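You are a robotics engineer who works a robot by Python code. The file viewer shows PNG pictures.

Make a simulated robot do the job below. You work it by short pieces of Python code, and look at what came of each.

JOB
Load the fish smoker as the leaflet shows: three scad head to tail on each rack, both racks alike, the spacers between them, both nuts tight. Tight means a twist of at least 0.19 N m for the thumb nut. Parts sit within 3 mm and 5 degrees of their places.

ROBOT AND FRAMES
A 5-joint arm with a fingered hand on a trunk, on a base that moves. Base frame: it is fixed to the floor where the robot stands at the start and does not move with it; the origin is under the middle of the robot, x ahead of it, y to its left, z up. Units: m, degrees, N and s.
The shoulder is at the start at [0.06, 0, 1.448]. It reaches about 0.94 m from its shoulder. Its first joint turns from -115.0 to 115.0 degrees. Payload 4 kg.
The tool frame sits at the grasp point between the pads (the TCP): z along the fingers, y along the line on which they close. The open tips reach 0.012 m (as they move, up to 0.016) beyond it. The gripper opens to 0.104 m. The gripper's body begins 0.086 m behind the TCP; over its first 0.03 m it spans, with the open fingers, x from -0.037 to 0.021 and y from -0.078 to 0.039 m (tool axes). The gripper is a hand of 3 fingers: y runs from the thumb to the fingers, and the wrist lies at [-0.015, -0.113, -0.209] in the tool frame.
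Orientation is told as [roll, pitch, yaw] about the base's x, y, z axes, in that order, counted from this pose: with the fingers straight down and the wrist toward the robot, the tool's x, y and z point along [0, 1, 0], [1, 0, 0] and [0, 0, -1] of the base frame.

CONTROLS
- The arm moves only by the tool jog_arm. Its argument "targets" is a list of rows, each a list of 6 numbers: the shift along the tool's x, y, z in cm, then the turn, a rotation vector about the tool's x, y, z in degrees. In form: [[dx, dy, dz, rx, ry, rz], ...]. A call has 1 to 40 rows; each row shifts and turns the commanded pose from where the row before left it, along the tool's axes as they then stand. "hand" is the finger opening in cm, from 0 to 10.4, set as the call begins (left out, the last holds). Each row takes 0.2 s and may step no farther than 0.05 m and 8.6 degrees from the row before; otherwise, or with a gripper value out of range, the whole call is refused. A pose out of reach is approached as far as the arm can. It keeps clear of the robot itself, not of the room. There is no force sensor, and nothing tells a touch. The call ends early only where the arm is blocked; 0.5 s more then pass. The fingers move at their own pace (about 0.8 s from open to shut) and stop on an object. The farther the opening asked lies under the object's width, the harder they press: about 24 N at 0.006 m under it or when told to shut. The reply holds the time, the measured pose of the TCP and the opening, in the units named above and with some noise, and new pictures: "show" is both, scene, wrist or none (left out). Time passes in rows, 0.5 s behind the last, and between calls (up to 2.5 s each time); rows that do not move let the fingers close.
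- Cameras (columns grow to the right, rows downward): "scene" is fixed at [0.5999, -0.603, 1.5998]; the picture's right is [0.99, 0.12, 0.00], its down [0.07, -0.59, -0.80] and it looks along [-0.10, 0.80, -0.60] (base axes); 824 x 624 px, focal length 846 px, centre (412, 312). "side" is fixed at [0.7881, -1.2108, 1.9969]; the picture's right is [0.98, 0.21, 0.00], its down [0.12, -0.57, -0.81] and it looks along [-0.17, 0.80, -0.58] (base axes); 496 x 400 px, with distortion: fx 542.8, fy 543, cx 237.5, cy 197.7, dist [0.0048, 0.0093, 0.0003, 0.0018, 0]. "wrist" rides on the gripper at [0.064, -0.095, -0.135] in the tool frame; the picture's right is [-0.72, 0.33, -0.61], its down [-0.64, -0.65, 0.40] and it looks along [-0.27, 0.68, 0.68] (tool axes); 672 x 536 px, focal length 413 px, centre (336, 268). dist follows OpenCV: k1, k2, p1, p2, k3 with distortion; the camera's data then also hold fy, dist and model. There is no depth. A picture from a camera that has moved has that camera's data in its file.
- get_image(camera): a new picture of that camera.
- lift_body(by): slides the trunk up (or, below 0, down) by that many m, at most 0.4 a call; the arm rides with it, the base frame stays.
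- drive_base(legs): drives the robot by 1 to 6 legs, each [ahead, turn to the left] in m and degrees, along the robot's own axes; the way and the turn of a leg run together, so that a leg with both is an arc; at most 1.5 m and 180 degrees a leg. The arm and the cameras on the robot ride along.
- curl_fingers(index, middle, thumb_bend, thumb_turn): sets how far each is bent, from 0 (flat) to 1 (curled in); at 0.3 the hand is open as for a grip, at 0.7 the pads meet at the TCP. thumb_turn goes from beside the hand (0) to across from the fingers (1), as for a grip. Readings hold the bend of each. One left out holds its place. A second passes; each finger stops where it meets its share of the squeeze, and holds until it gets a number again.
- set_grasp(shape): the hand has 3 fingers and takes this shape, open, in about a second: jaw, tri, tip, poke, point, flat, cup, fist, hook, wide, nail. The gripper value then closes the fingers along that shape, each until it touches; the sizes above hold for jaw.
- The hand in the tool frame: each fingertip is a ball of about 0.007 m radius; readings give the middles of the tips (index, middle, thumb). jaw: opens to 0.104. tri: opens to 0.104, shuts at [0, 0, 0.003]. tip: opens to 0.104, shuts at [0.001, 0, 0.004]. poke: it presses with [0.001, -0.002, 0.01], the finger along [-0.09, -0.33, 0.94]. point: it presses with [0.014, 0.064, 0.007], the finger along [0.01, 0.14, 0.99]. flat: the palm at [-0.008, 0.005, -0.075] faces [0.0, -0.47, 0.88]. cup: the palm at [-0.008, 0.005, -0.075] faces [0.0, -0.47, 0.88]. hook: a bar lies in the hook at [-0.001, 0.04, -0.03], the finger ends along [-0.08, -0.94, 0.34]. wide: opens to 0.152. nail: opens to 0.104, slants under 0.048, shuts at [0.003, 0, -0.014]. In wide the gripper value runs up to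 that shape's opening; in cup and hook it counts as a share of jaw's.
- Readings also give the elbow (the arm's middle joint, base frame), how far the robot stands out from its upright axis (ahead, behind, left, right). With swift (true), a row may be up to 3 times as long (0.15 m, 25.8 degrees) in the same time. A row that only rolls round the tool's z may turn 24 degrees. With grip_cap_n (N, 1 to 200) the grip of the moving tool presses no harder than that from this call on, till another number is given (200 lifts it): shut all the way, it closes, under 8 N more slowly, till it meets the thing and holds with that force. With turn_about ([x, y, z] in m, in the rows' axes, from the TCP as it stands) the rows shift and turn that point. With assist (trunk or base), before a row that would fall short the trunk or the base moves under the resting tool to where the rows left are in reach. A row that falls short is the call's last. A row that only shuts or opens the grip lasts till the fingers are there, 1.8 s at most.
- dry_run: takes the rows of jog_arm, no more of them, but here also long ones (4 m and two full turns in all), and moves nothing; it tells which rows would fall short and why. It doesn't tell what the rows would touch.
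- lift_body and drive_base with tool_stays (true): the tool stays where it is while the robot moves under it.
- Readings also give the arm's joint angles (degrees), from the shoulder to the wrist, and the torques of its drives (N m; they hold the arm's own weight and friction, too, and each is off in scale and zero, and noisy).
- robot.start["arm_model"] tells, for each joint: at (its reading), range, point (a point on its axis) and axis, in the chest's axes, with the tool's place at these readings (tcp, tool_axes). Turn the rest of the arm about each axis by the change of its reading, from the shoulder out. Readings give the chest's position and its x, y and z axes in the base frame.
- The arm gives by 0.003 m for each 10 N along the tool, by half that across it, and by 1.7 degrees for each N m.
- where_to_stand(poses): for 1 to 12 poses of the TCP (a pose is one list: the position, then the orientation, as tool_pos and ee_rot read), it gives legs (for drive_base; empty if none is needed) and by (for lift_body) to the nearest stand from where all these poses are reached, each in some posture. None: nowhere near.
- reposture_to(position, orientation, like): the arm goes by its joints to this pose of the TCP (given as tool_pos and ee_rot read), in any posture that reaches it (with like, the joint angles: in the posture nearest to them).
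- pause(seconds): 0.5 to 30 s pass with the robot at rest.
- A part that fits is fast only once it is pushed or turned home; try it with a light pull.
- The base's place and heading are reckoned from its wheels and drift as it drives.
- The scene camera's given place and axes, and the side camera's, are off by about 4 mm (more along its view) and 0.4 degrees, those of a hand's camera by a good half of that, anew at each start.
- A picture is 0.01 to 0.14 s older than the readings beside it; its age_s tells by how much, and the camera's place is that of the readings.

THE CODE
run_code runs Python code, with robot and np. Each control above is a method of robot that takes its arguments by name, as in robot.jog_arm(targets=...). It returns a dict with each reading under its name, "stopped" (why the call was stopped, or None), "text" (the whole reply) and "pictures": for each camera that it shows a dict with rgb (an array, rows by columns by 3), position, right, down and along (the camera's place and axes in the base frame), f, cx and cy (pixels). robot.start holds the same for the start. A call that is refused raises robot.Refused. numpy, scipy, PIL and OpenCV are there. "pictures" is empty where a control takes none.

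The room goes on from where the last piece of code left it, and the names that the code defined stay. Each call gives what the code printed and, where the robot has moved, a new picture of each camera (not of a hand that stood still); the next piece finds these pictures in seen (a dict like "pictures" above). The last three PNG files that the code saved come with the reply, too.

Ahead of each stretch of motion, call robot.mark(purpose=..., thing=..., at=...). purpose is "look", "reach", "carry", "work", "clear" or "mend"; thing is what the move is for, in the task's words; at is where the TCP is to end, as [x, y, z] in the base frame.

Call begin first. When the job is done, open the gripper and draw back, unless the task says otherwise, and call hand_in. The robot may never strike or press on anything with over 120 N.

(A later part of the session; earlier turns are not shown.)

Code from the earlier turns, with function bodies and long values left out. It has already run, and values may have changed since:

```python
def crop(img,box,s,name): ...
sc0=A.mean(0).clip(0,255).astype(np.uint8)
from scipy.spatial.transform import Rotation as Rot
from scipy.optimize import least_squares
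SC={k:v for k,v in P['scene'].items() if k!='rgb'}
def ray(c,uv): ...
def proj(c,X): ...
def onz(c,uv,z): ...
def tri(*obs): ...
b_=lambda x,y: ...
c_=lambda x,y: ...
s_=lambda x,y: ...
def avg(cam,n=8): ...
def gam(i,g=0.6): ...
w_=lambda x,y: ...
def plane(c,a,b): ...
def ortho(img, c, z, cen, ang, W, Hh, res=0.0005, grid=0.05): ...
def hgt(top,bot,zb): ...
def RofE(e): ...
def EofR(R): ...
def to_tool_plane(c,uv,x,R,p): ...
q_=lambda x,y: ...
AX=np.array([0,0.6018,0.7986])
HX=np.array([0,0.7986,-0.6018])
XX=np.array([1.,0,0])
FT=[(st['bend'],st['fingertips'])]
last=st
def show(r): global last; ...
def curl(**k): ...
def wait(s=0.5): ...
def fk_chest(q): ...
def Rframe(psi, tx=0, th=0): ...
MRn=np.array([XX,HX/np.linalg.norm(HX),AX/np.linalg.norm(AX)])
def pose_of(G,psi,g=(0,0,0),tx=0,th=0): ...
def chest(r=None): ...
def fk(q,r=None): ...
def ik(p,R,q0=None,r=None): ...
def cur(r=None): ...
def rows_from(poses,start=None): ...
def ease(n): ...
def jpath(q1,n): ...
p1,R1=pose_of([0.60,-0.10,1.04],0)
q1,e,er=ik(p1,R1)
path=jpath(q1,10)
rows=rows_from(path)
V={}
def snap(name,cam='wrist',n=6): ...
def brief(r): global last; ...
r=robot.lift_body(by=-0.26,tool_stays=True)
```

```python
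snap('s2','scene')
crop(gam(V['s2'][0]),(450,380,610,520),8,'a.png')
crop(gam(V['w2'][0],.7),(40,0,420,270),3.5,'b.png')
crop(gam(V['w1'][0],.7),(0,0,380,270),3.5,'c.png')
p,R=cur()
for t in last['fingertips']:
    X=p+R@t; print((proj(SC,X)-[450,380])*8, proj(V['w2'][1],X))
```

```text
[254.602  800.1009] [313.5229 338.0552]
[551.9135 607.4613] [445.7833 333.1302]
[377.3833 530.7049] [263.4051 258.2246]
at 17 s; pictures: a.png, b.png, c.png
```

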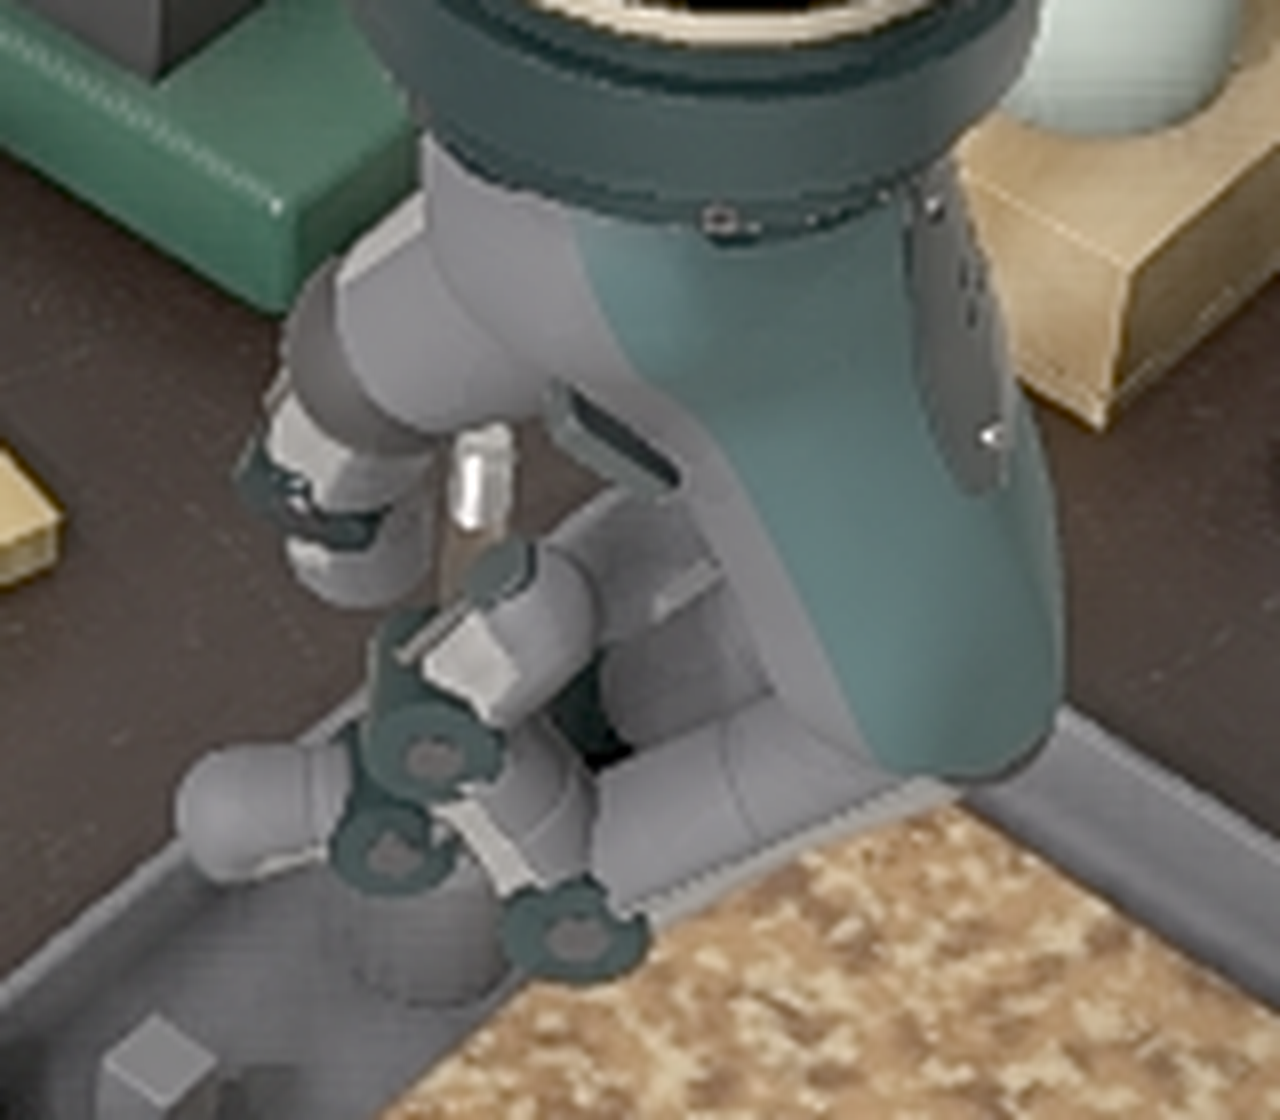

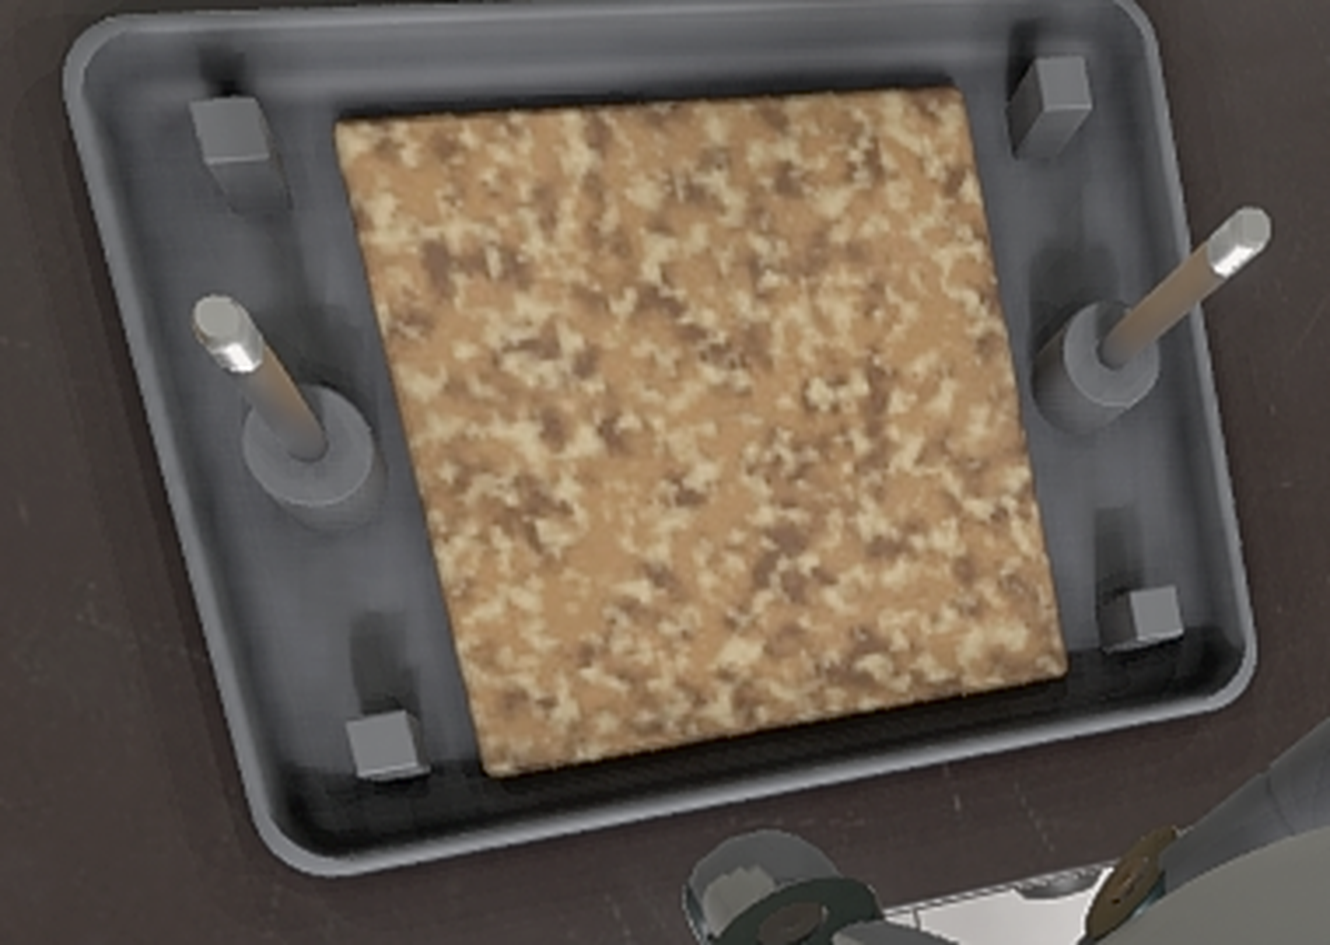

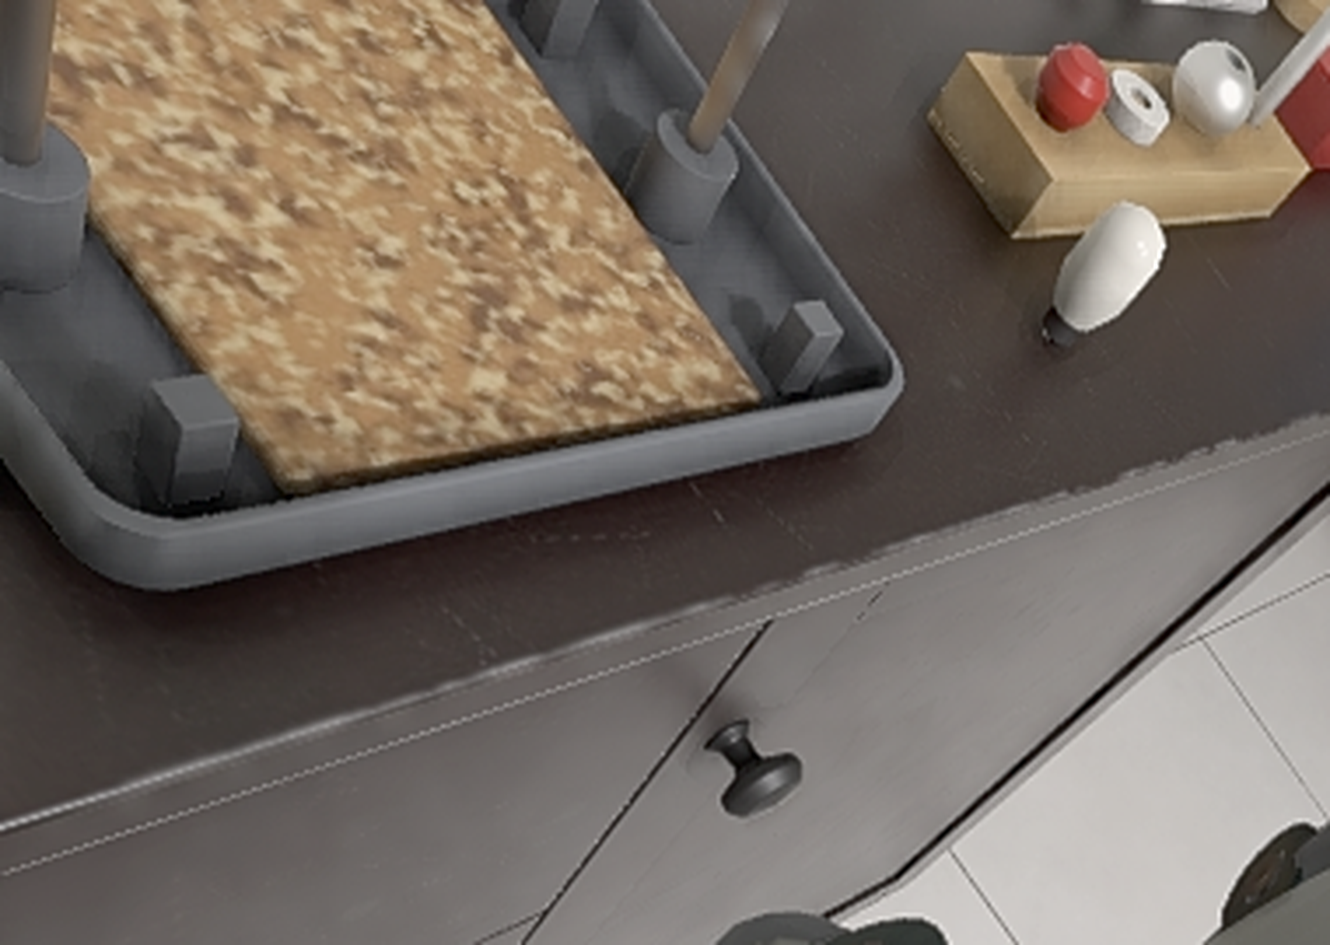

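```python
from scipy.ndimage import gaussian_filter1d
def state(g=(0,0,0),r=None,psi_near=None):
    p,R=cur(r); F=R@MRn.T; G=p+F@np.array(g,float)
    def f(x): return Rot.from_matrix(Rframe(*x).T@F).as_rotvec()
    psi0=np.degrees(np.arctan2(F[1,1],F[0,1]))
    if psi_near is not None: psi0+=360*round((psi_near-psi0)/360)
    s=least_squares(f,[psi0,0,0]).x
    return np.r_[G,s]
def plan(ways,g=(0,0,0),v=0.035,w=7.0,smooth=0.6,start=None,nmin=1):
    # ways: list of [x,y,z,psi,tx,th] for point g (x,h,dn)
    ways=[np.r_[np.array(a,float),np.zeros(6-len(a))] for a in ways]
    s0=start if start is not None else state(g,psi_near=ways[0][3])
    W=np.array([s0]+ways)
    d=np.maximum(np.linalg.norm(np.diff(W[:,:3],axis=0),axis=1)/v,np.linalg.norm(np.diff(W[:,3:],axis=0),axis=1)/w)+1e-6
    T=np.r_[0,np.cumsum(d)]; tt=np.linspace(0,T[-1],400)
    D=np.stack([np.interp(tt,T,W[:,k]) for k in range(6)],1)
    if len(ways)>1 and smooth>0:
        sg=smooth/T[-1]*400; m=min(399,int(4*sg)+1)
        E=np.r_[2*D[0]-D[m:0:-1],D,2*D[-1]-D[-2:-m-2:-1]]; D=gaussian_filter1d(E,sg,axis=0,mode='nearest')[m:m+400]; D[-1]=W[-1]
    n=max(nmin,int(np.ceil(T[-1]*1.08)))
    t=np.arange(1,n+1)/n; s=0.7*t+0.3*(t*t*(3-2*t))
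    S=np.stack([np.interp(s*T[-1],tt,D[:,k]) for k in range(6)],1)
    return [pose_of(a[:3],a[3],g,a[4],a[5]) for a in S],S
def go(ways,g=(0,0,0),dry=False,extra={},**k):
    poses,S=plan(ways,g,**k); rows=rows_from(poses)
    A=np.array(rows); assert np.linalg.norm(A[:,:3],axis=1).max()<=5 and np.linalg.norm(A[:,3:],axis=1).max()<=8.6,(np.linalg.norm(A[:,:3],axis=1).max(),np.linalg.norm(A[:,3:],axis=1).max())
    assert len(rows)<=40,len(rows)
    if dry:
        print(len(rows),robot.dry_run(targets=rows)['would fall short'] if False else robot.dry_run(targets=rows)['text']); print(S.round(3)); return
    r=robot.jog_arm(targets=rows,**extra); brief(r); print('  state',state(g,psi_near=S[-1][3]).round(4),'want',S[-1].round(4)); return r
robot.mark(purpose='reach',thing='rack',at=[0.52,0.05,0.98])
go([[0.52,0.05,0.98,28]]); snap('w3');
```

```text
t 18.8 stopped None pos [0.5192, 0.0492, 0.9804] rot [0.1, 37.1, 27.9] q [-2.2, 25.5, 0.0, 118.4, 0.0, 36.1, -10.0] tq [0.27, -10.44, -0.53, -5.45, 0.05, -0.09, 0.0]
  bend [0.73, 1.0, 0.83, 0.72] xhd [[5.7, 0.2, -0.9], [-10.2, 29.2, -51.0], [43.6, 11.8, -5.3]]
  state [ 0.5192  0.0492  0.9804 27.8397  0.0995  0.0798] want [ 0.52  0.05  0.98 28.    0.    0.  ]
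at 19 s; pictures: scene, wrist, side
```

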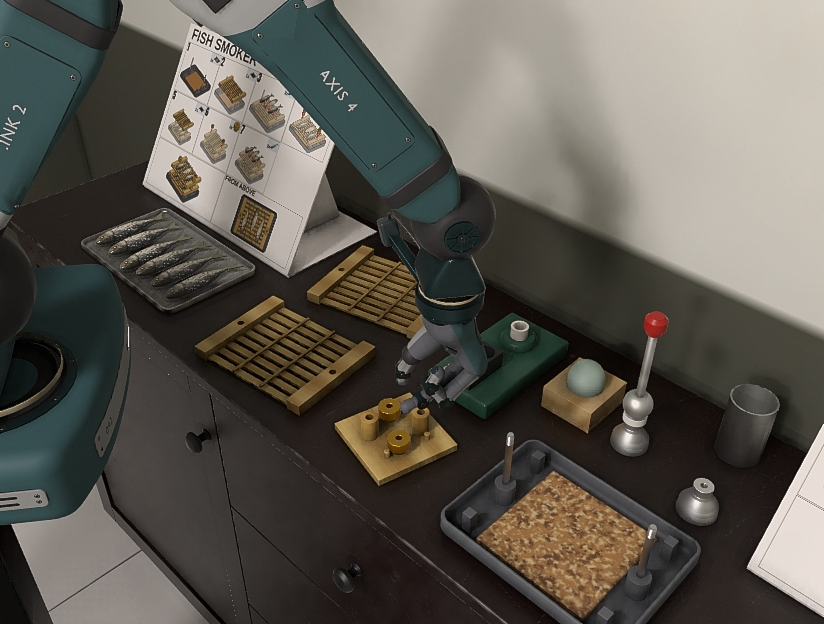

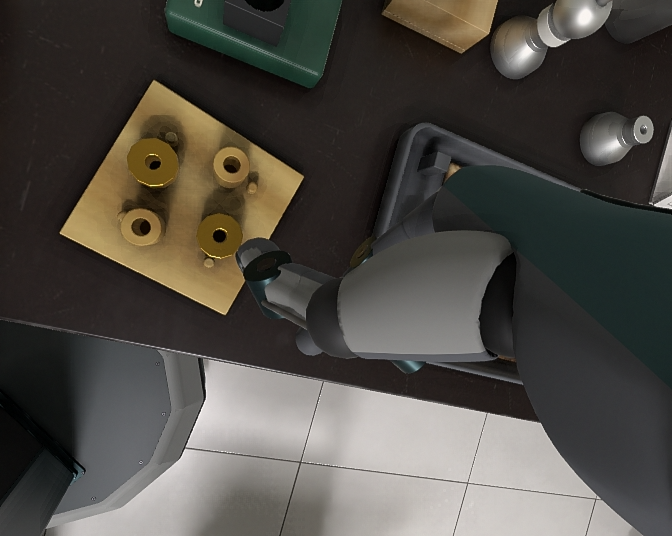

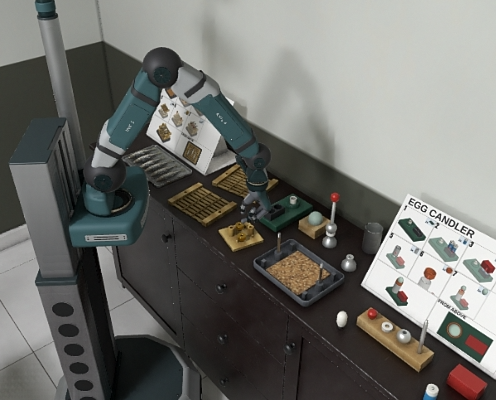

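```python
gR=(0.024,0.008,-0.003)
robot.mark(purpose='reach',thing='rack',at=[0.445,0.19,0.945])
go([[0.432,0.207,0.945,59]],g=gR); snap('w4');
crop(gam(V['w3'][0],.8),(50,60,330,330),4.5,'a.png')
crop(gam(V['w4'][0],.8),(0,0,400,400),3.2,'b.png')
crop(gam(sc0,.8),(325,380,475,495),8,'c.png')
```

```text
t 20.3 stopped None pos [0.4478, 0.1895, 0.939] rot [0.0, 37.1, 59.2] q [-26.4, 32.4, 0.0, 116.0, 0.0, 31.8, -17.2] tq [0.22, -11.05, -0.69, -6.34, 0.04, 0.05, -0.07]
  bend [0.73, 1.0, 0.83, 0.72] xhd [[5.7, 0.2, -0.9], [-10.2, 29.2, -51.0], [43.6, 11.8, -5.3]]
  state [ 0.4313  0.2087  0.942  59.2     0.0995  0.    ] want [ 0.432  0.207  0.945 59.     0.     0.   ]
at 20 s; pictures: scene, wrist, side, a.png, b.png, c.png
```

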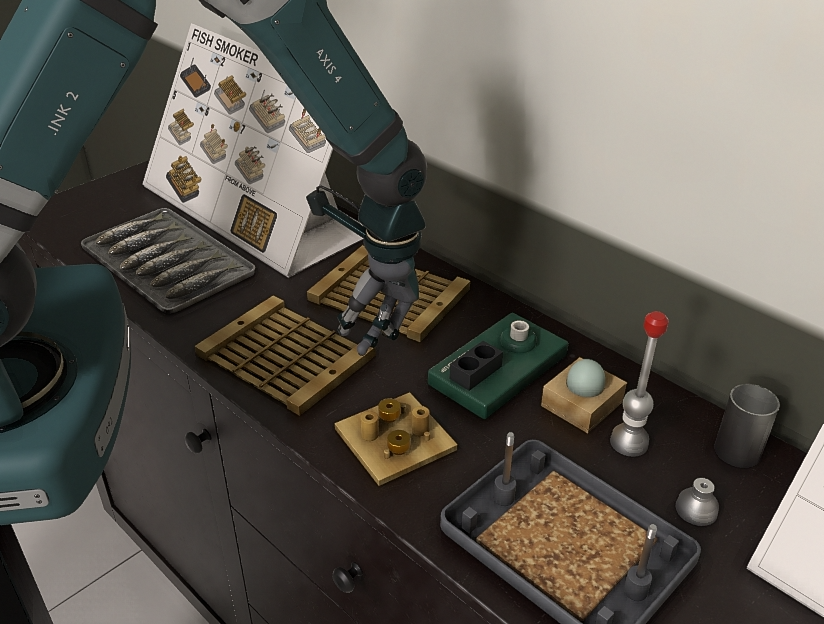

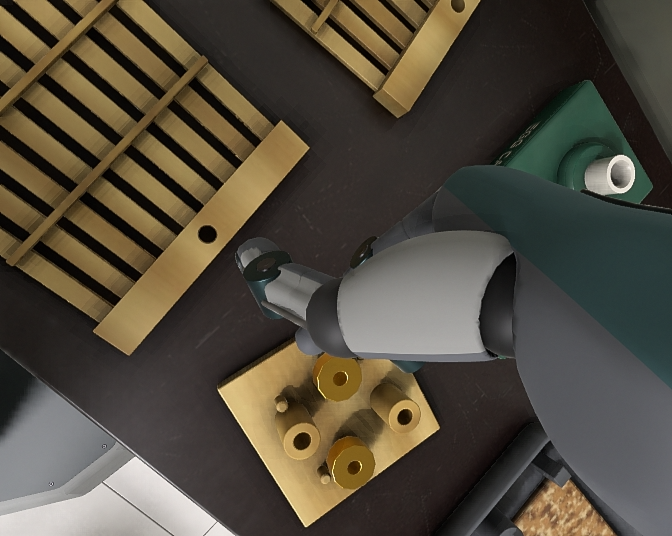

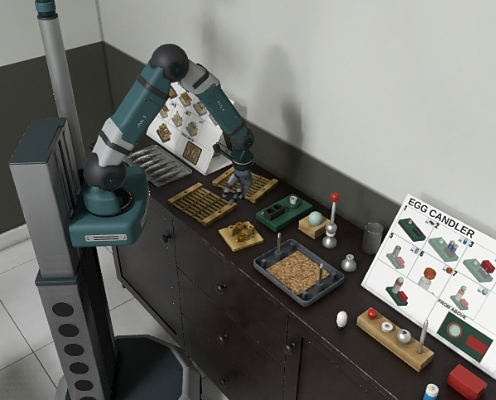

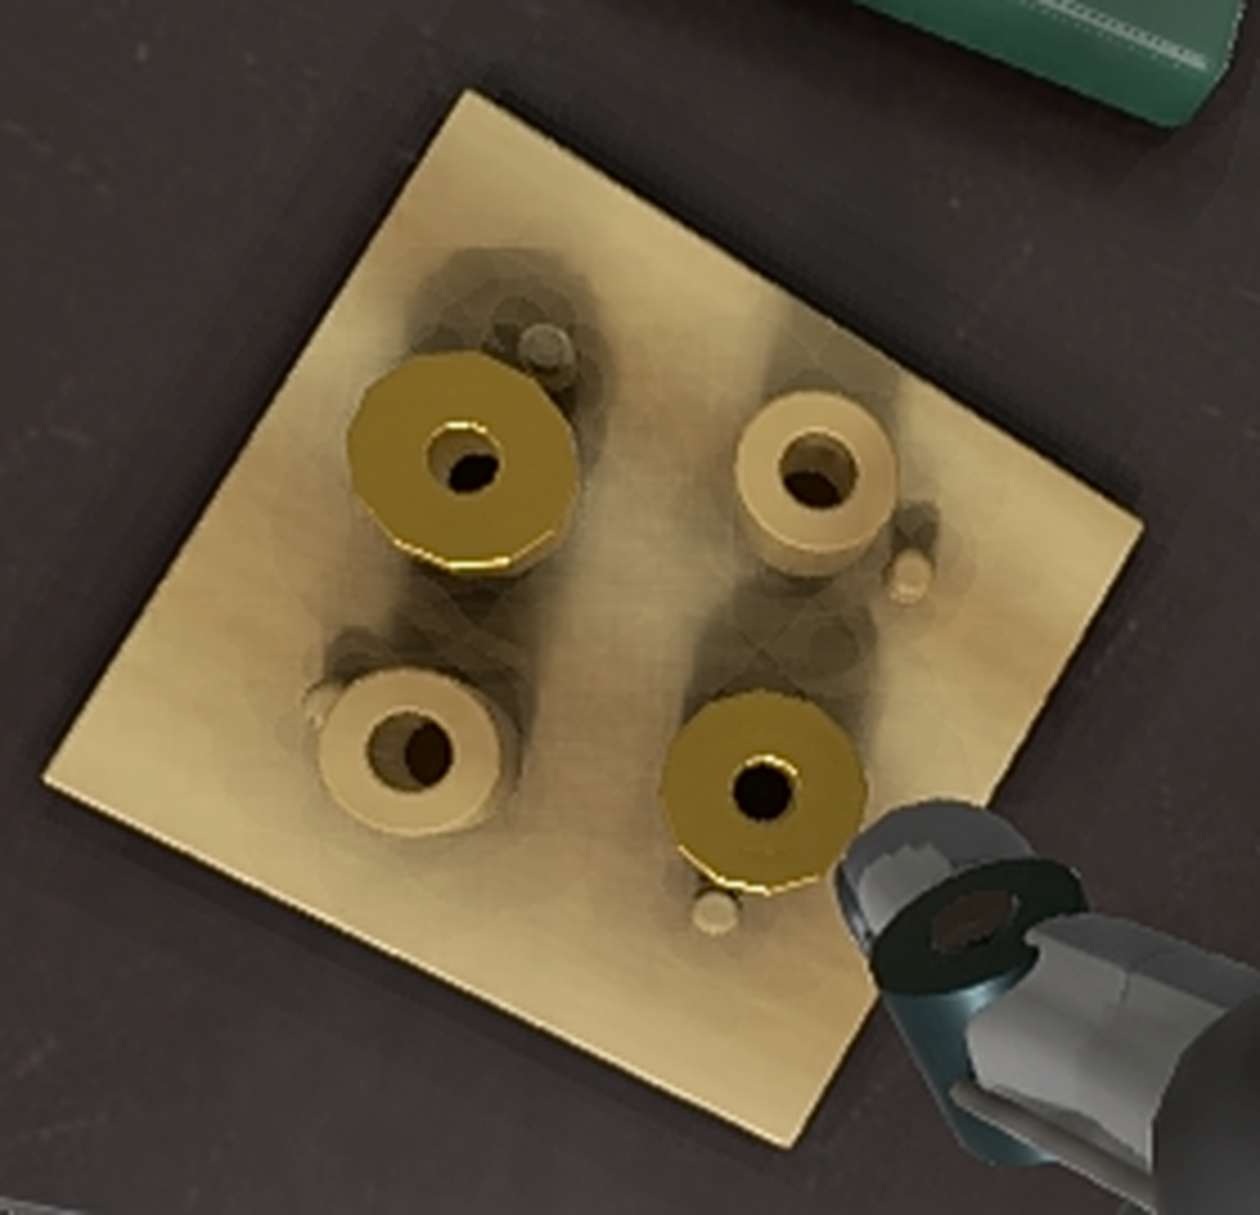

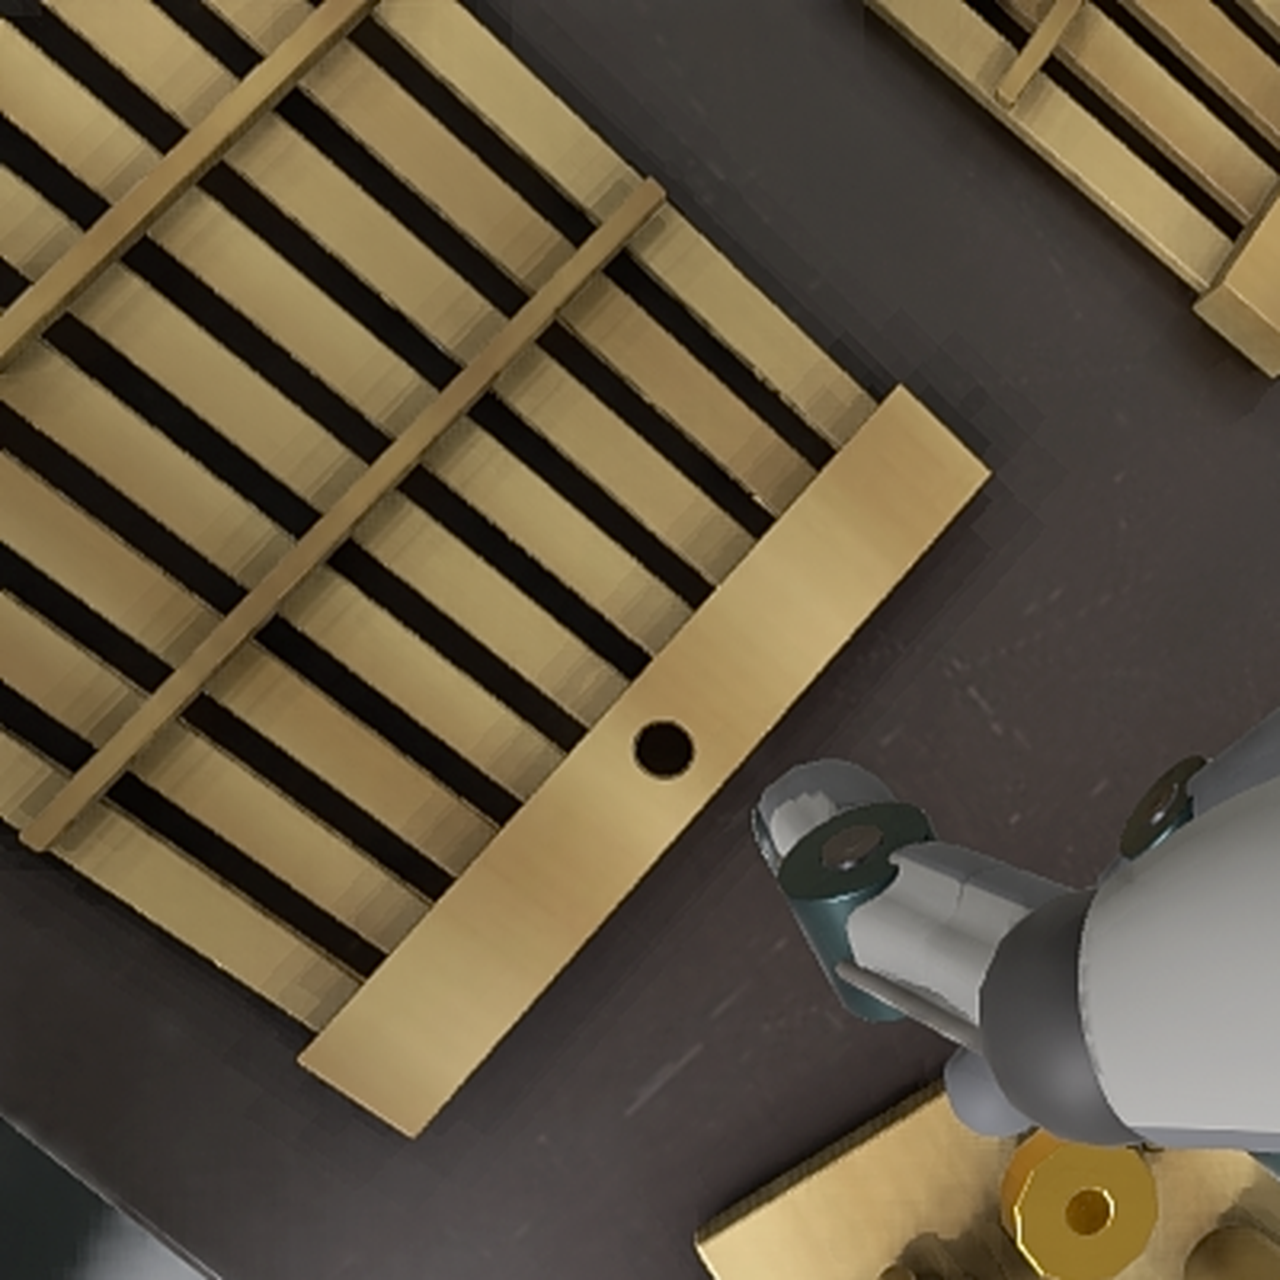

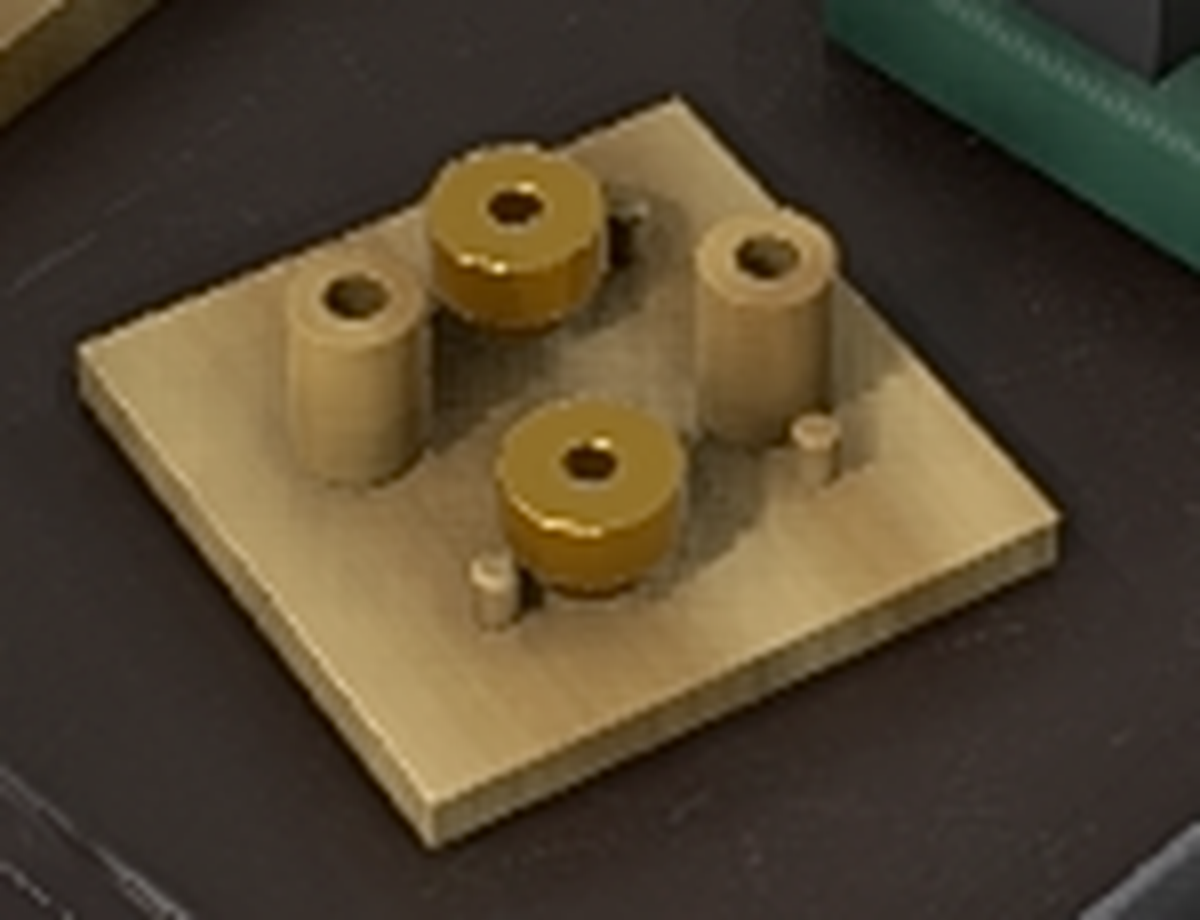

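```python
crop(gam(V['w4'][0],.8),(205,330,455,536),5,'a.png')
crop(gam(V['w4'][0],.8),(260,0,490,130),5,'b.png')
crop(gam(sc0,.8),(185,285,385,425),6.5,'c.png')
print(V['w4'][1], cur())
```

```text
{'position': array([0.3942, 0.2268, 1.104 ]), 'right': array([0.9408, 0.1739, 0.291 ]), 'down': array([ 0.1598, -0.9845,  0.0718]), 'along': array([ 0.299 , -0.0211, -0.9541]), 'f': 412.6, 'cx': 336.0, 'cy': 268.0, 'age_s': 0.053} (array([0.4478, 0.1895, 0.939 ]), array([[-0.859 ,  0.4084, -0.3089],
       [ 0.512 ,  0.6851, -0.5181],
       [ 0.    , -0.6032, -0.7976]]))
at 20 s; pictures: a.png, b.png, c.png
```

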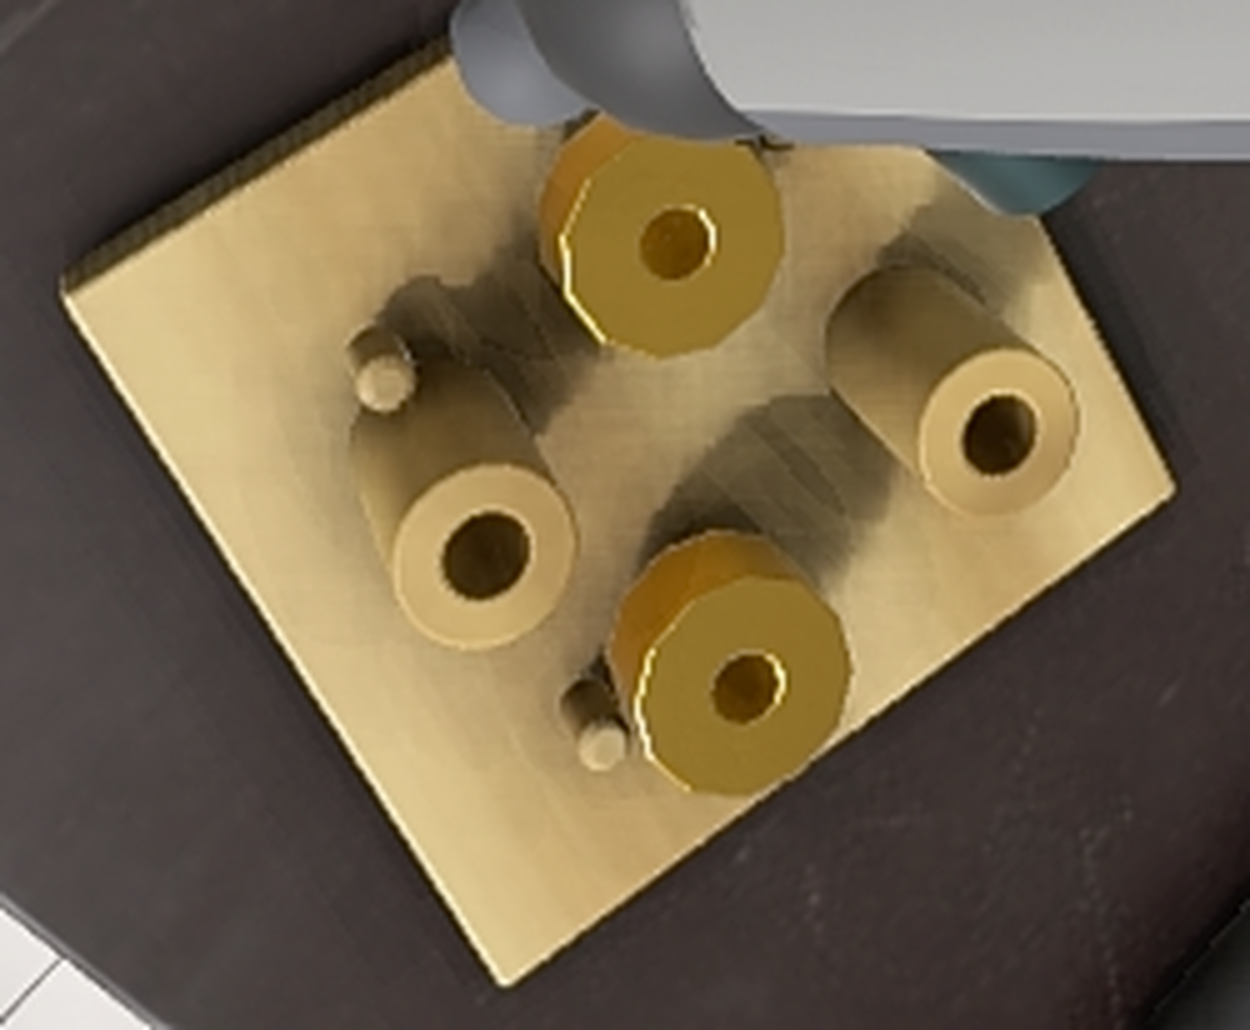

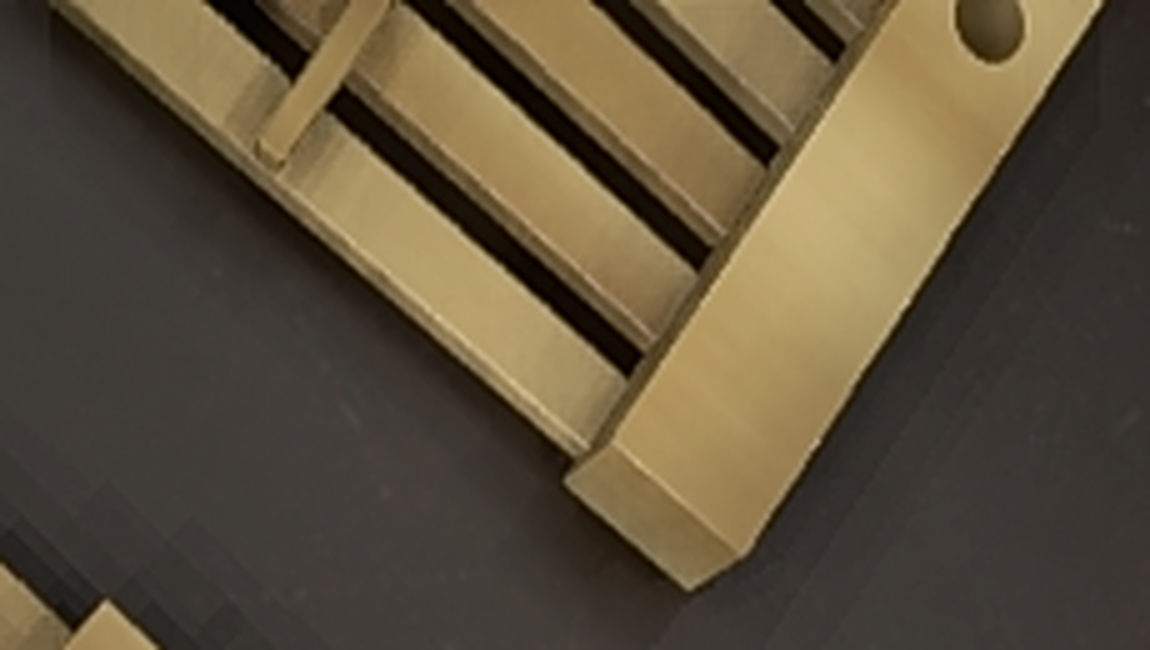

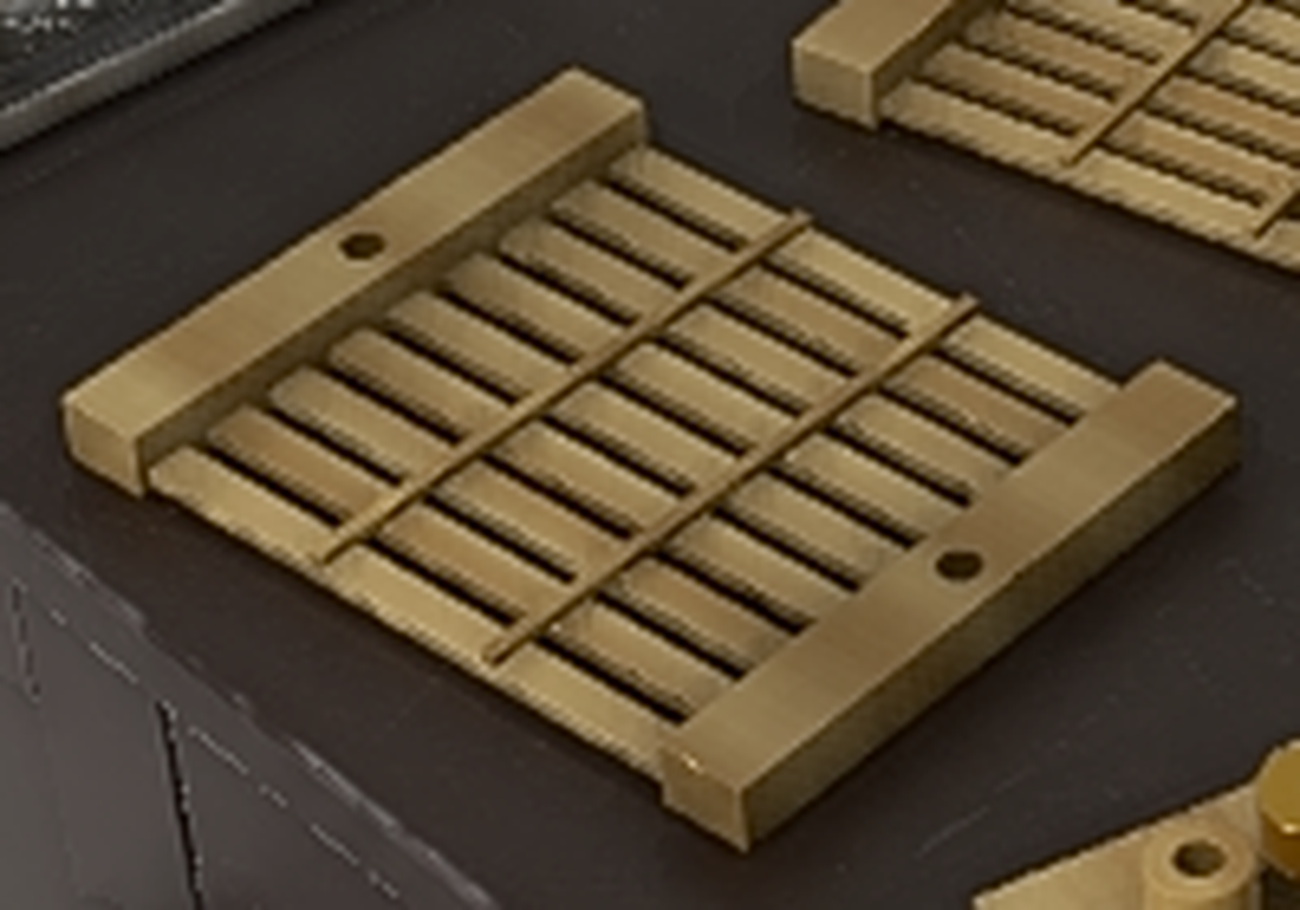

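```python
crop(gam(sc0,.8),(300,240,480,345),7,'a.png')
crop(gam(sc0,.7),(440,420,580,560),8,'b.png')
crop(gam(sc0,.7),(570,504,710,624),8,'c.png')
```

```text
at 20 s; pictures: a.png, b.png, c.png
```

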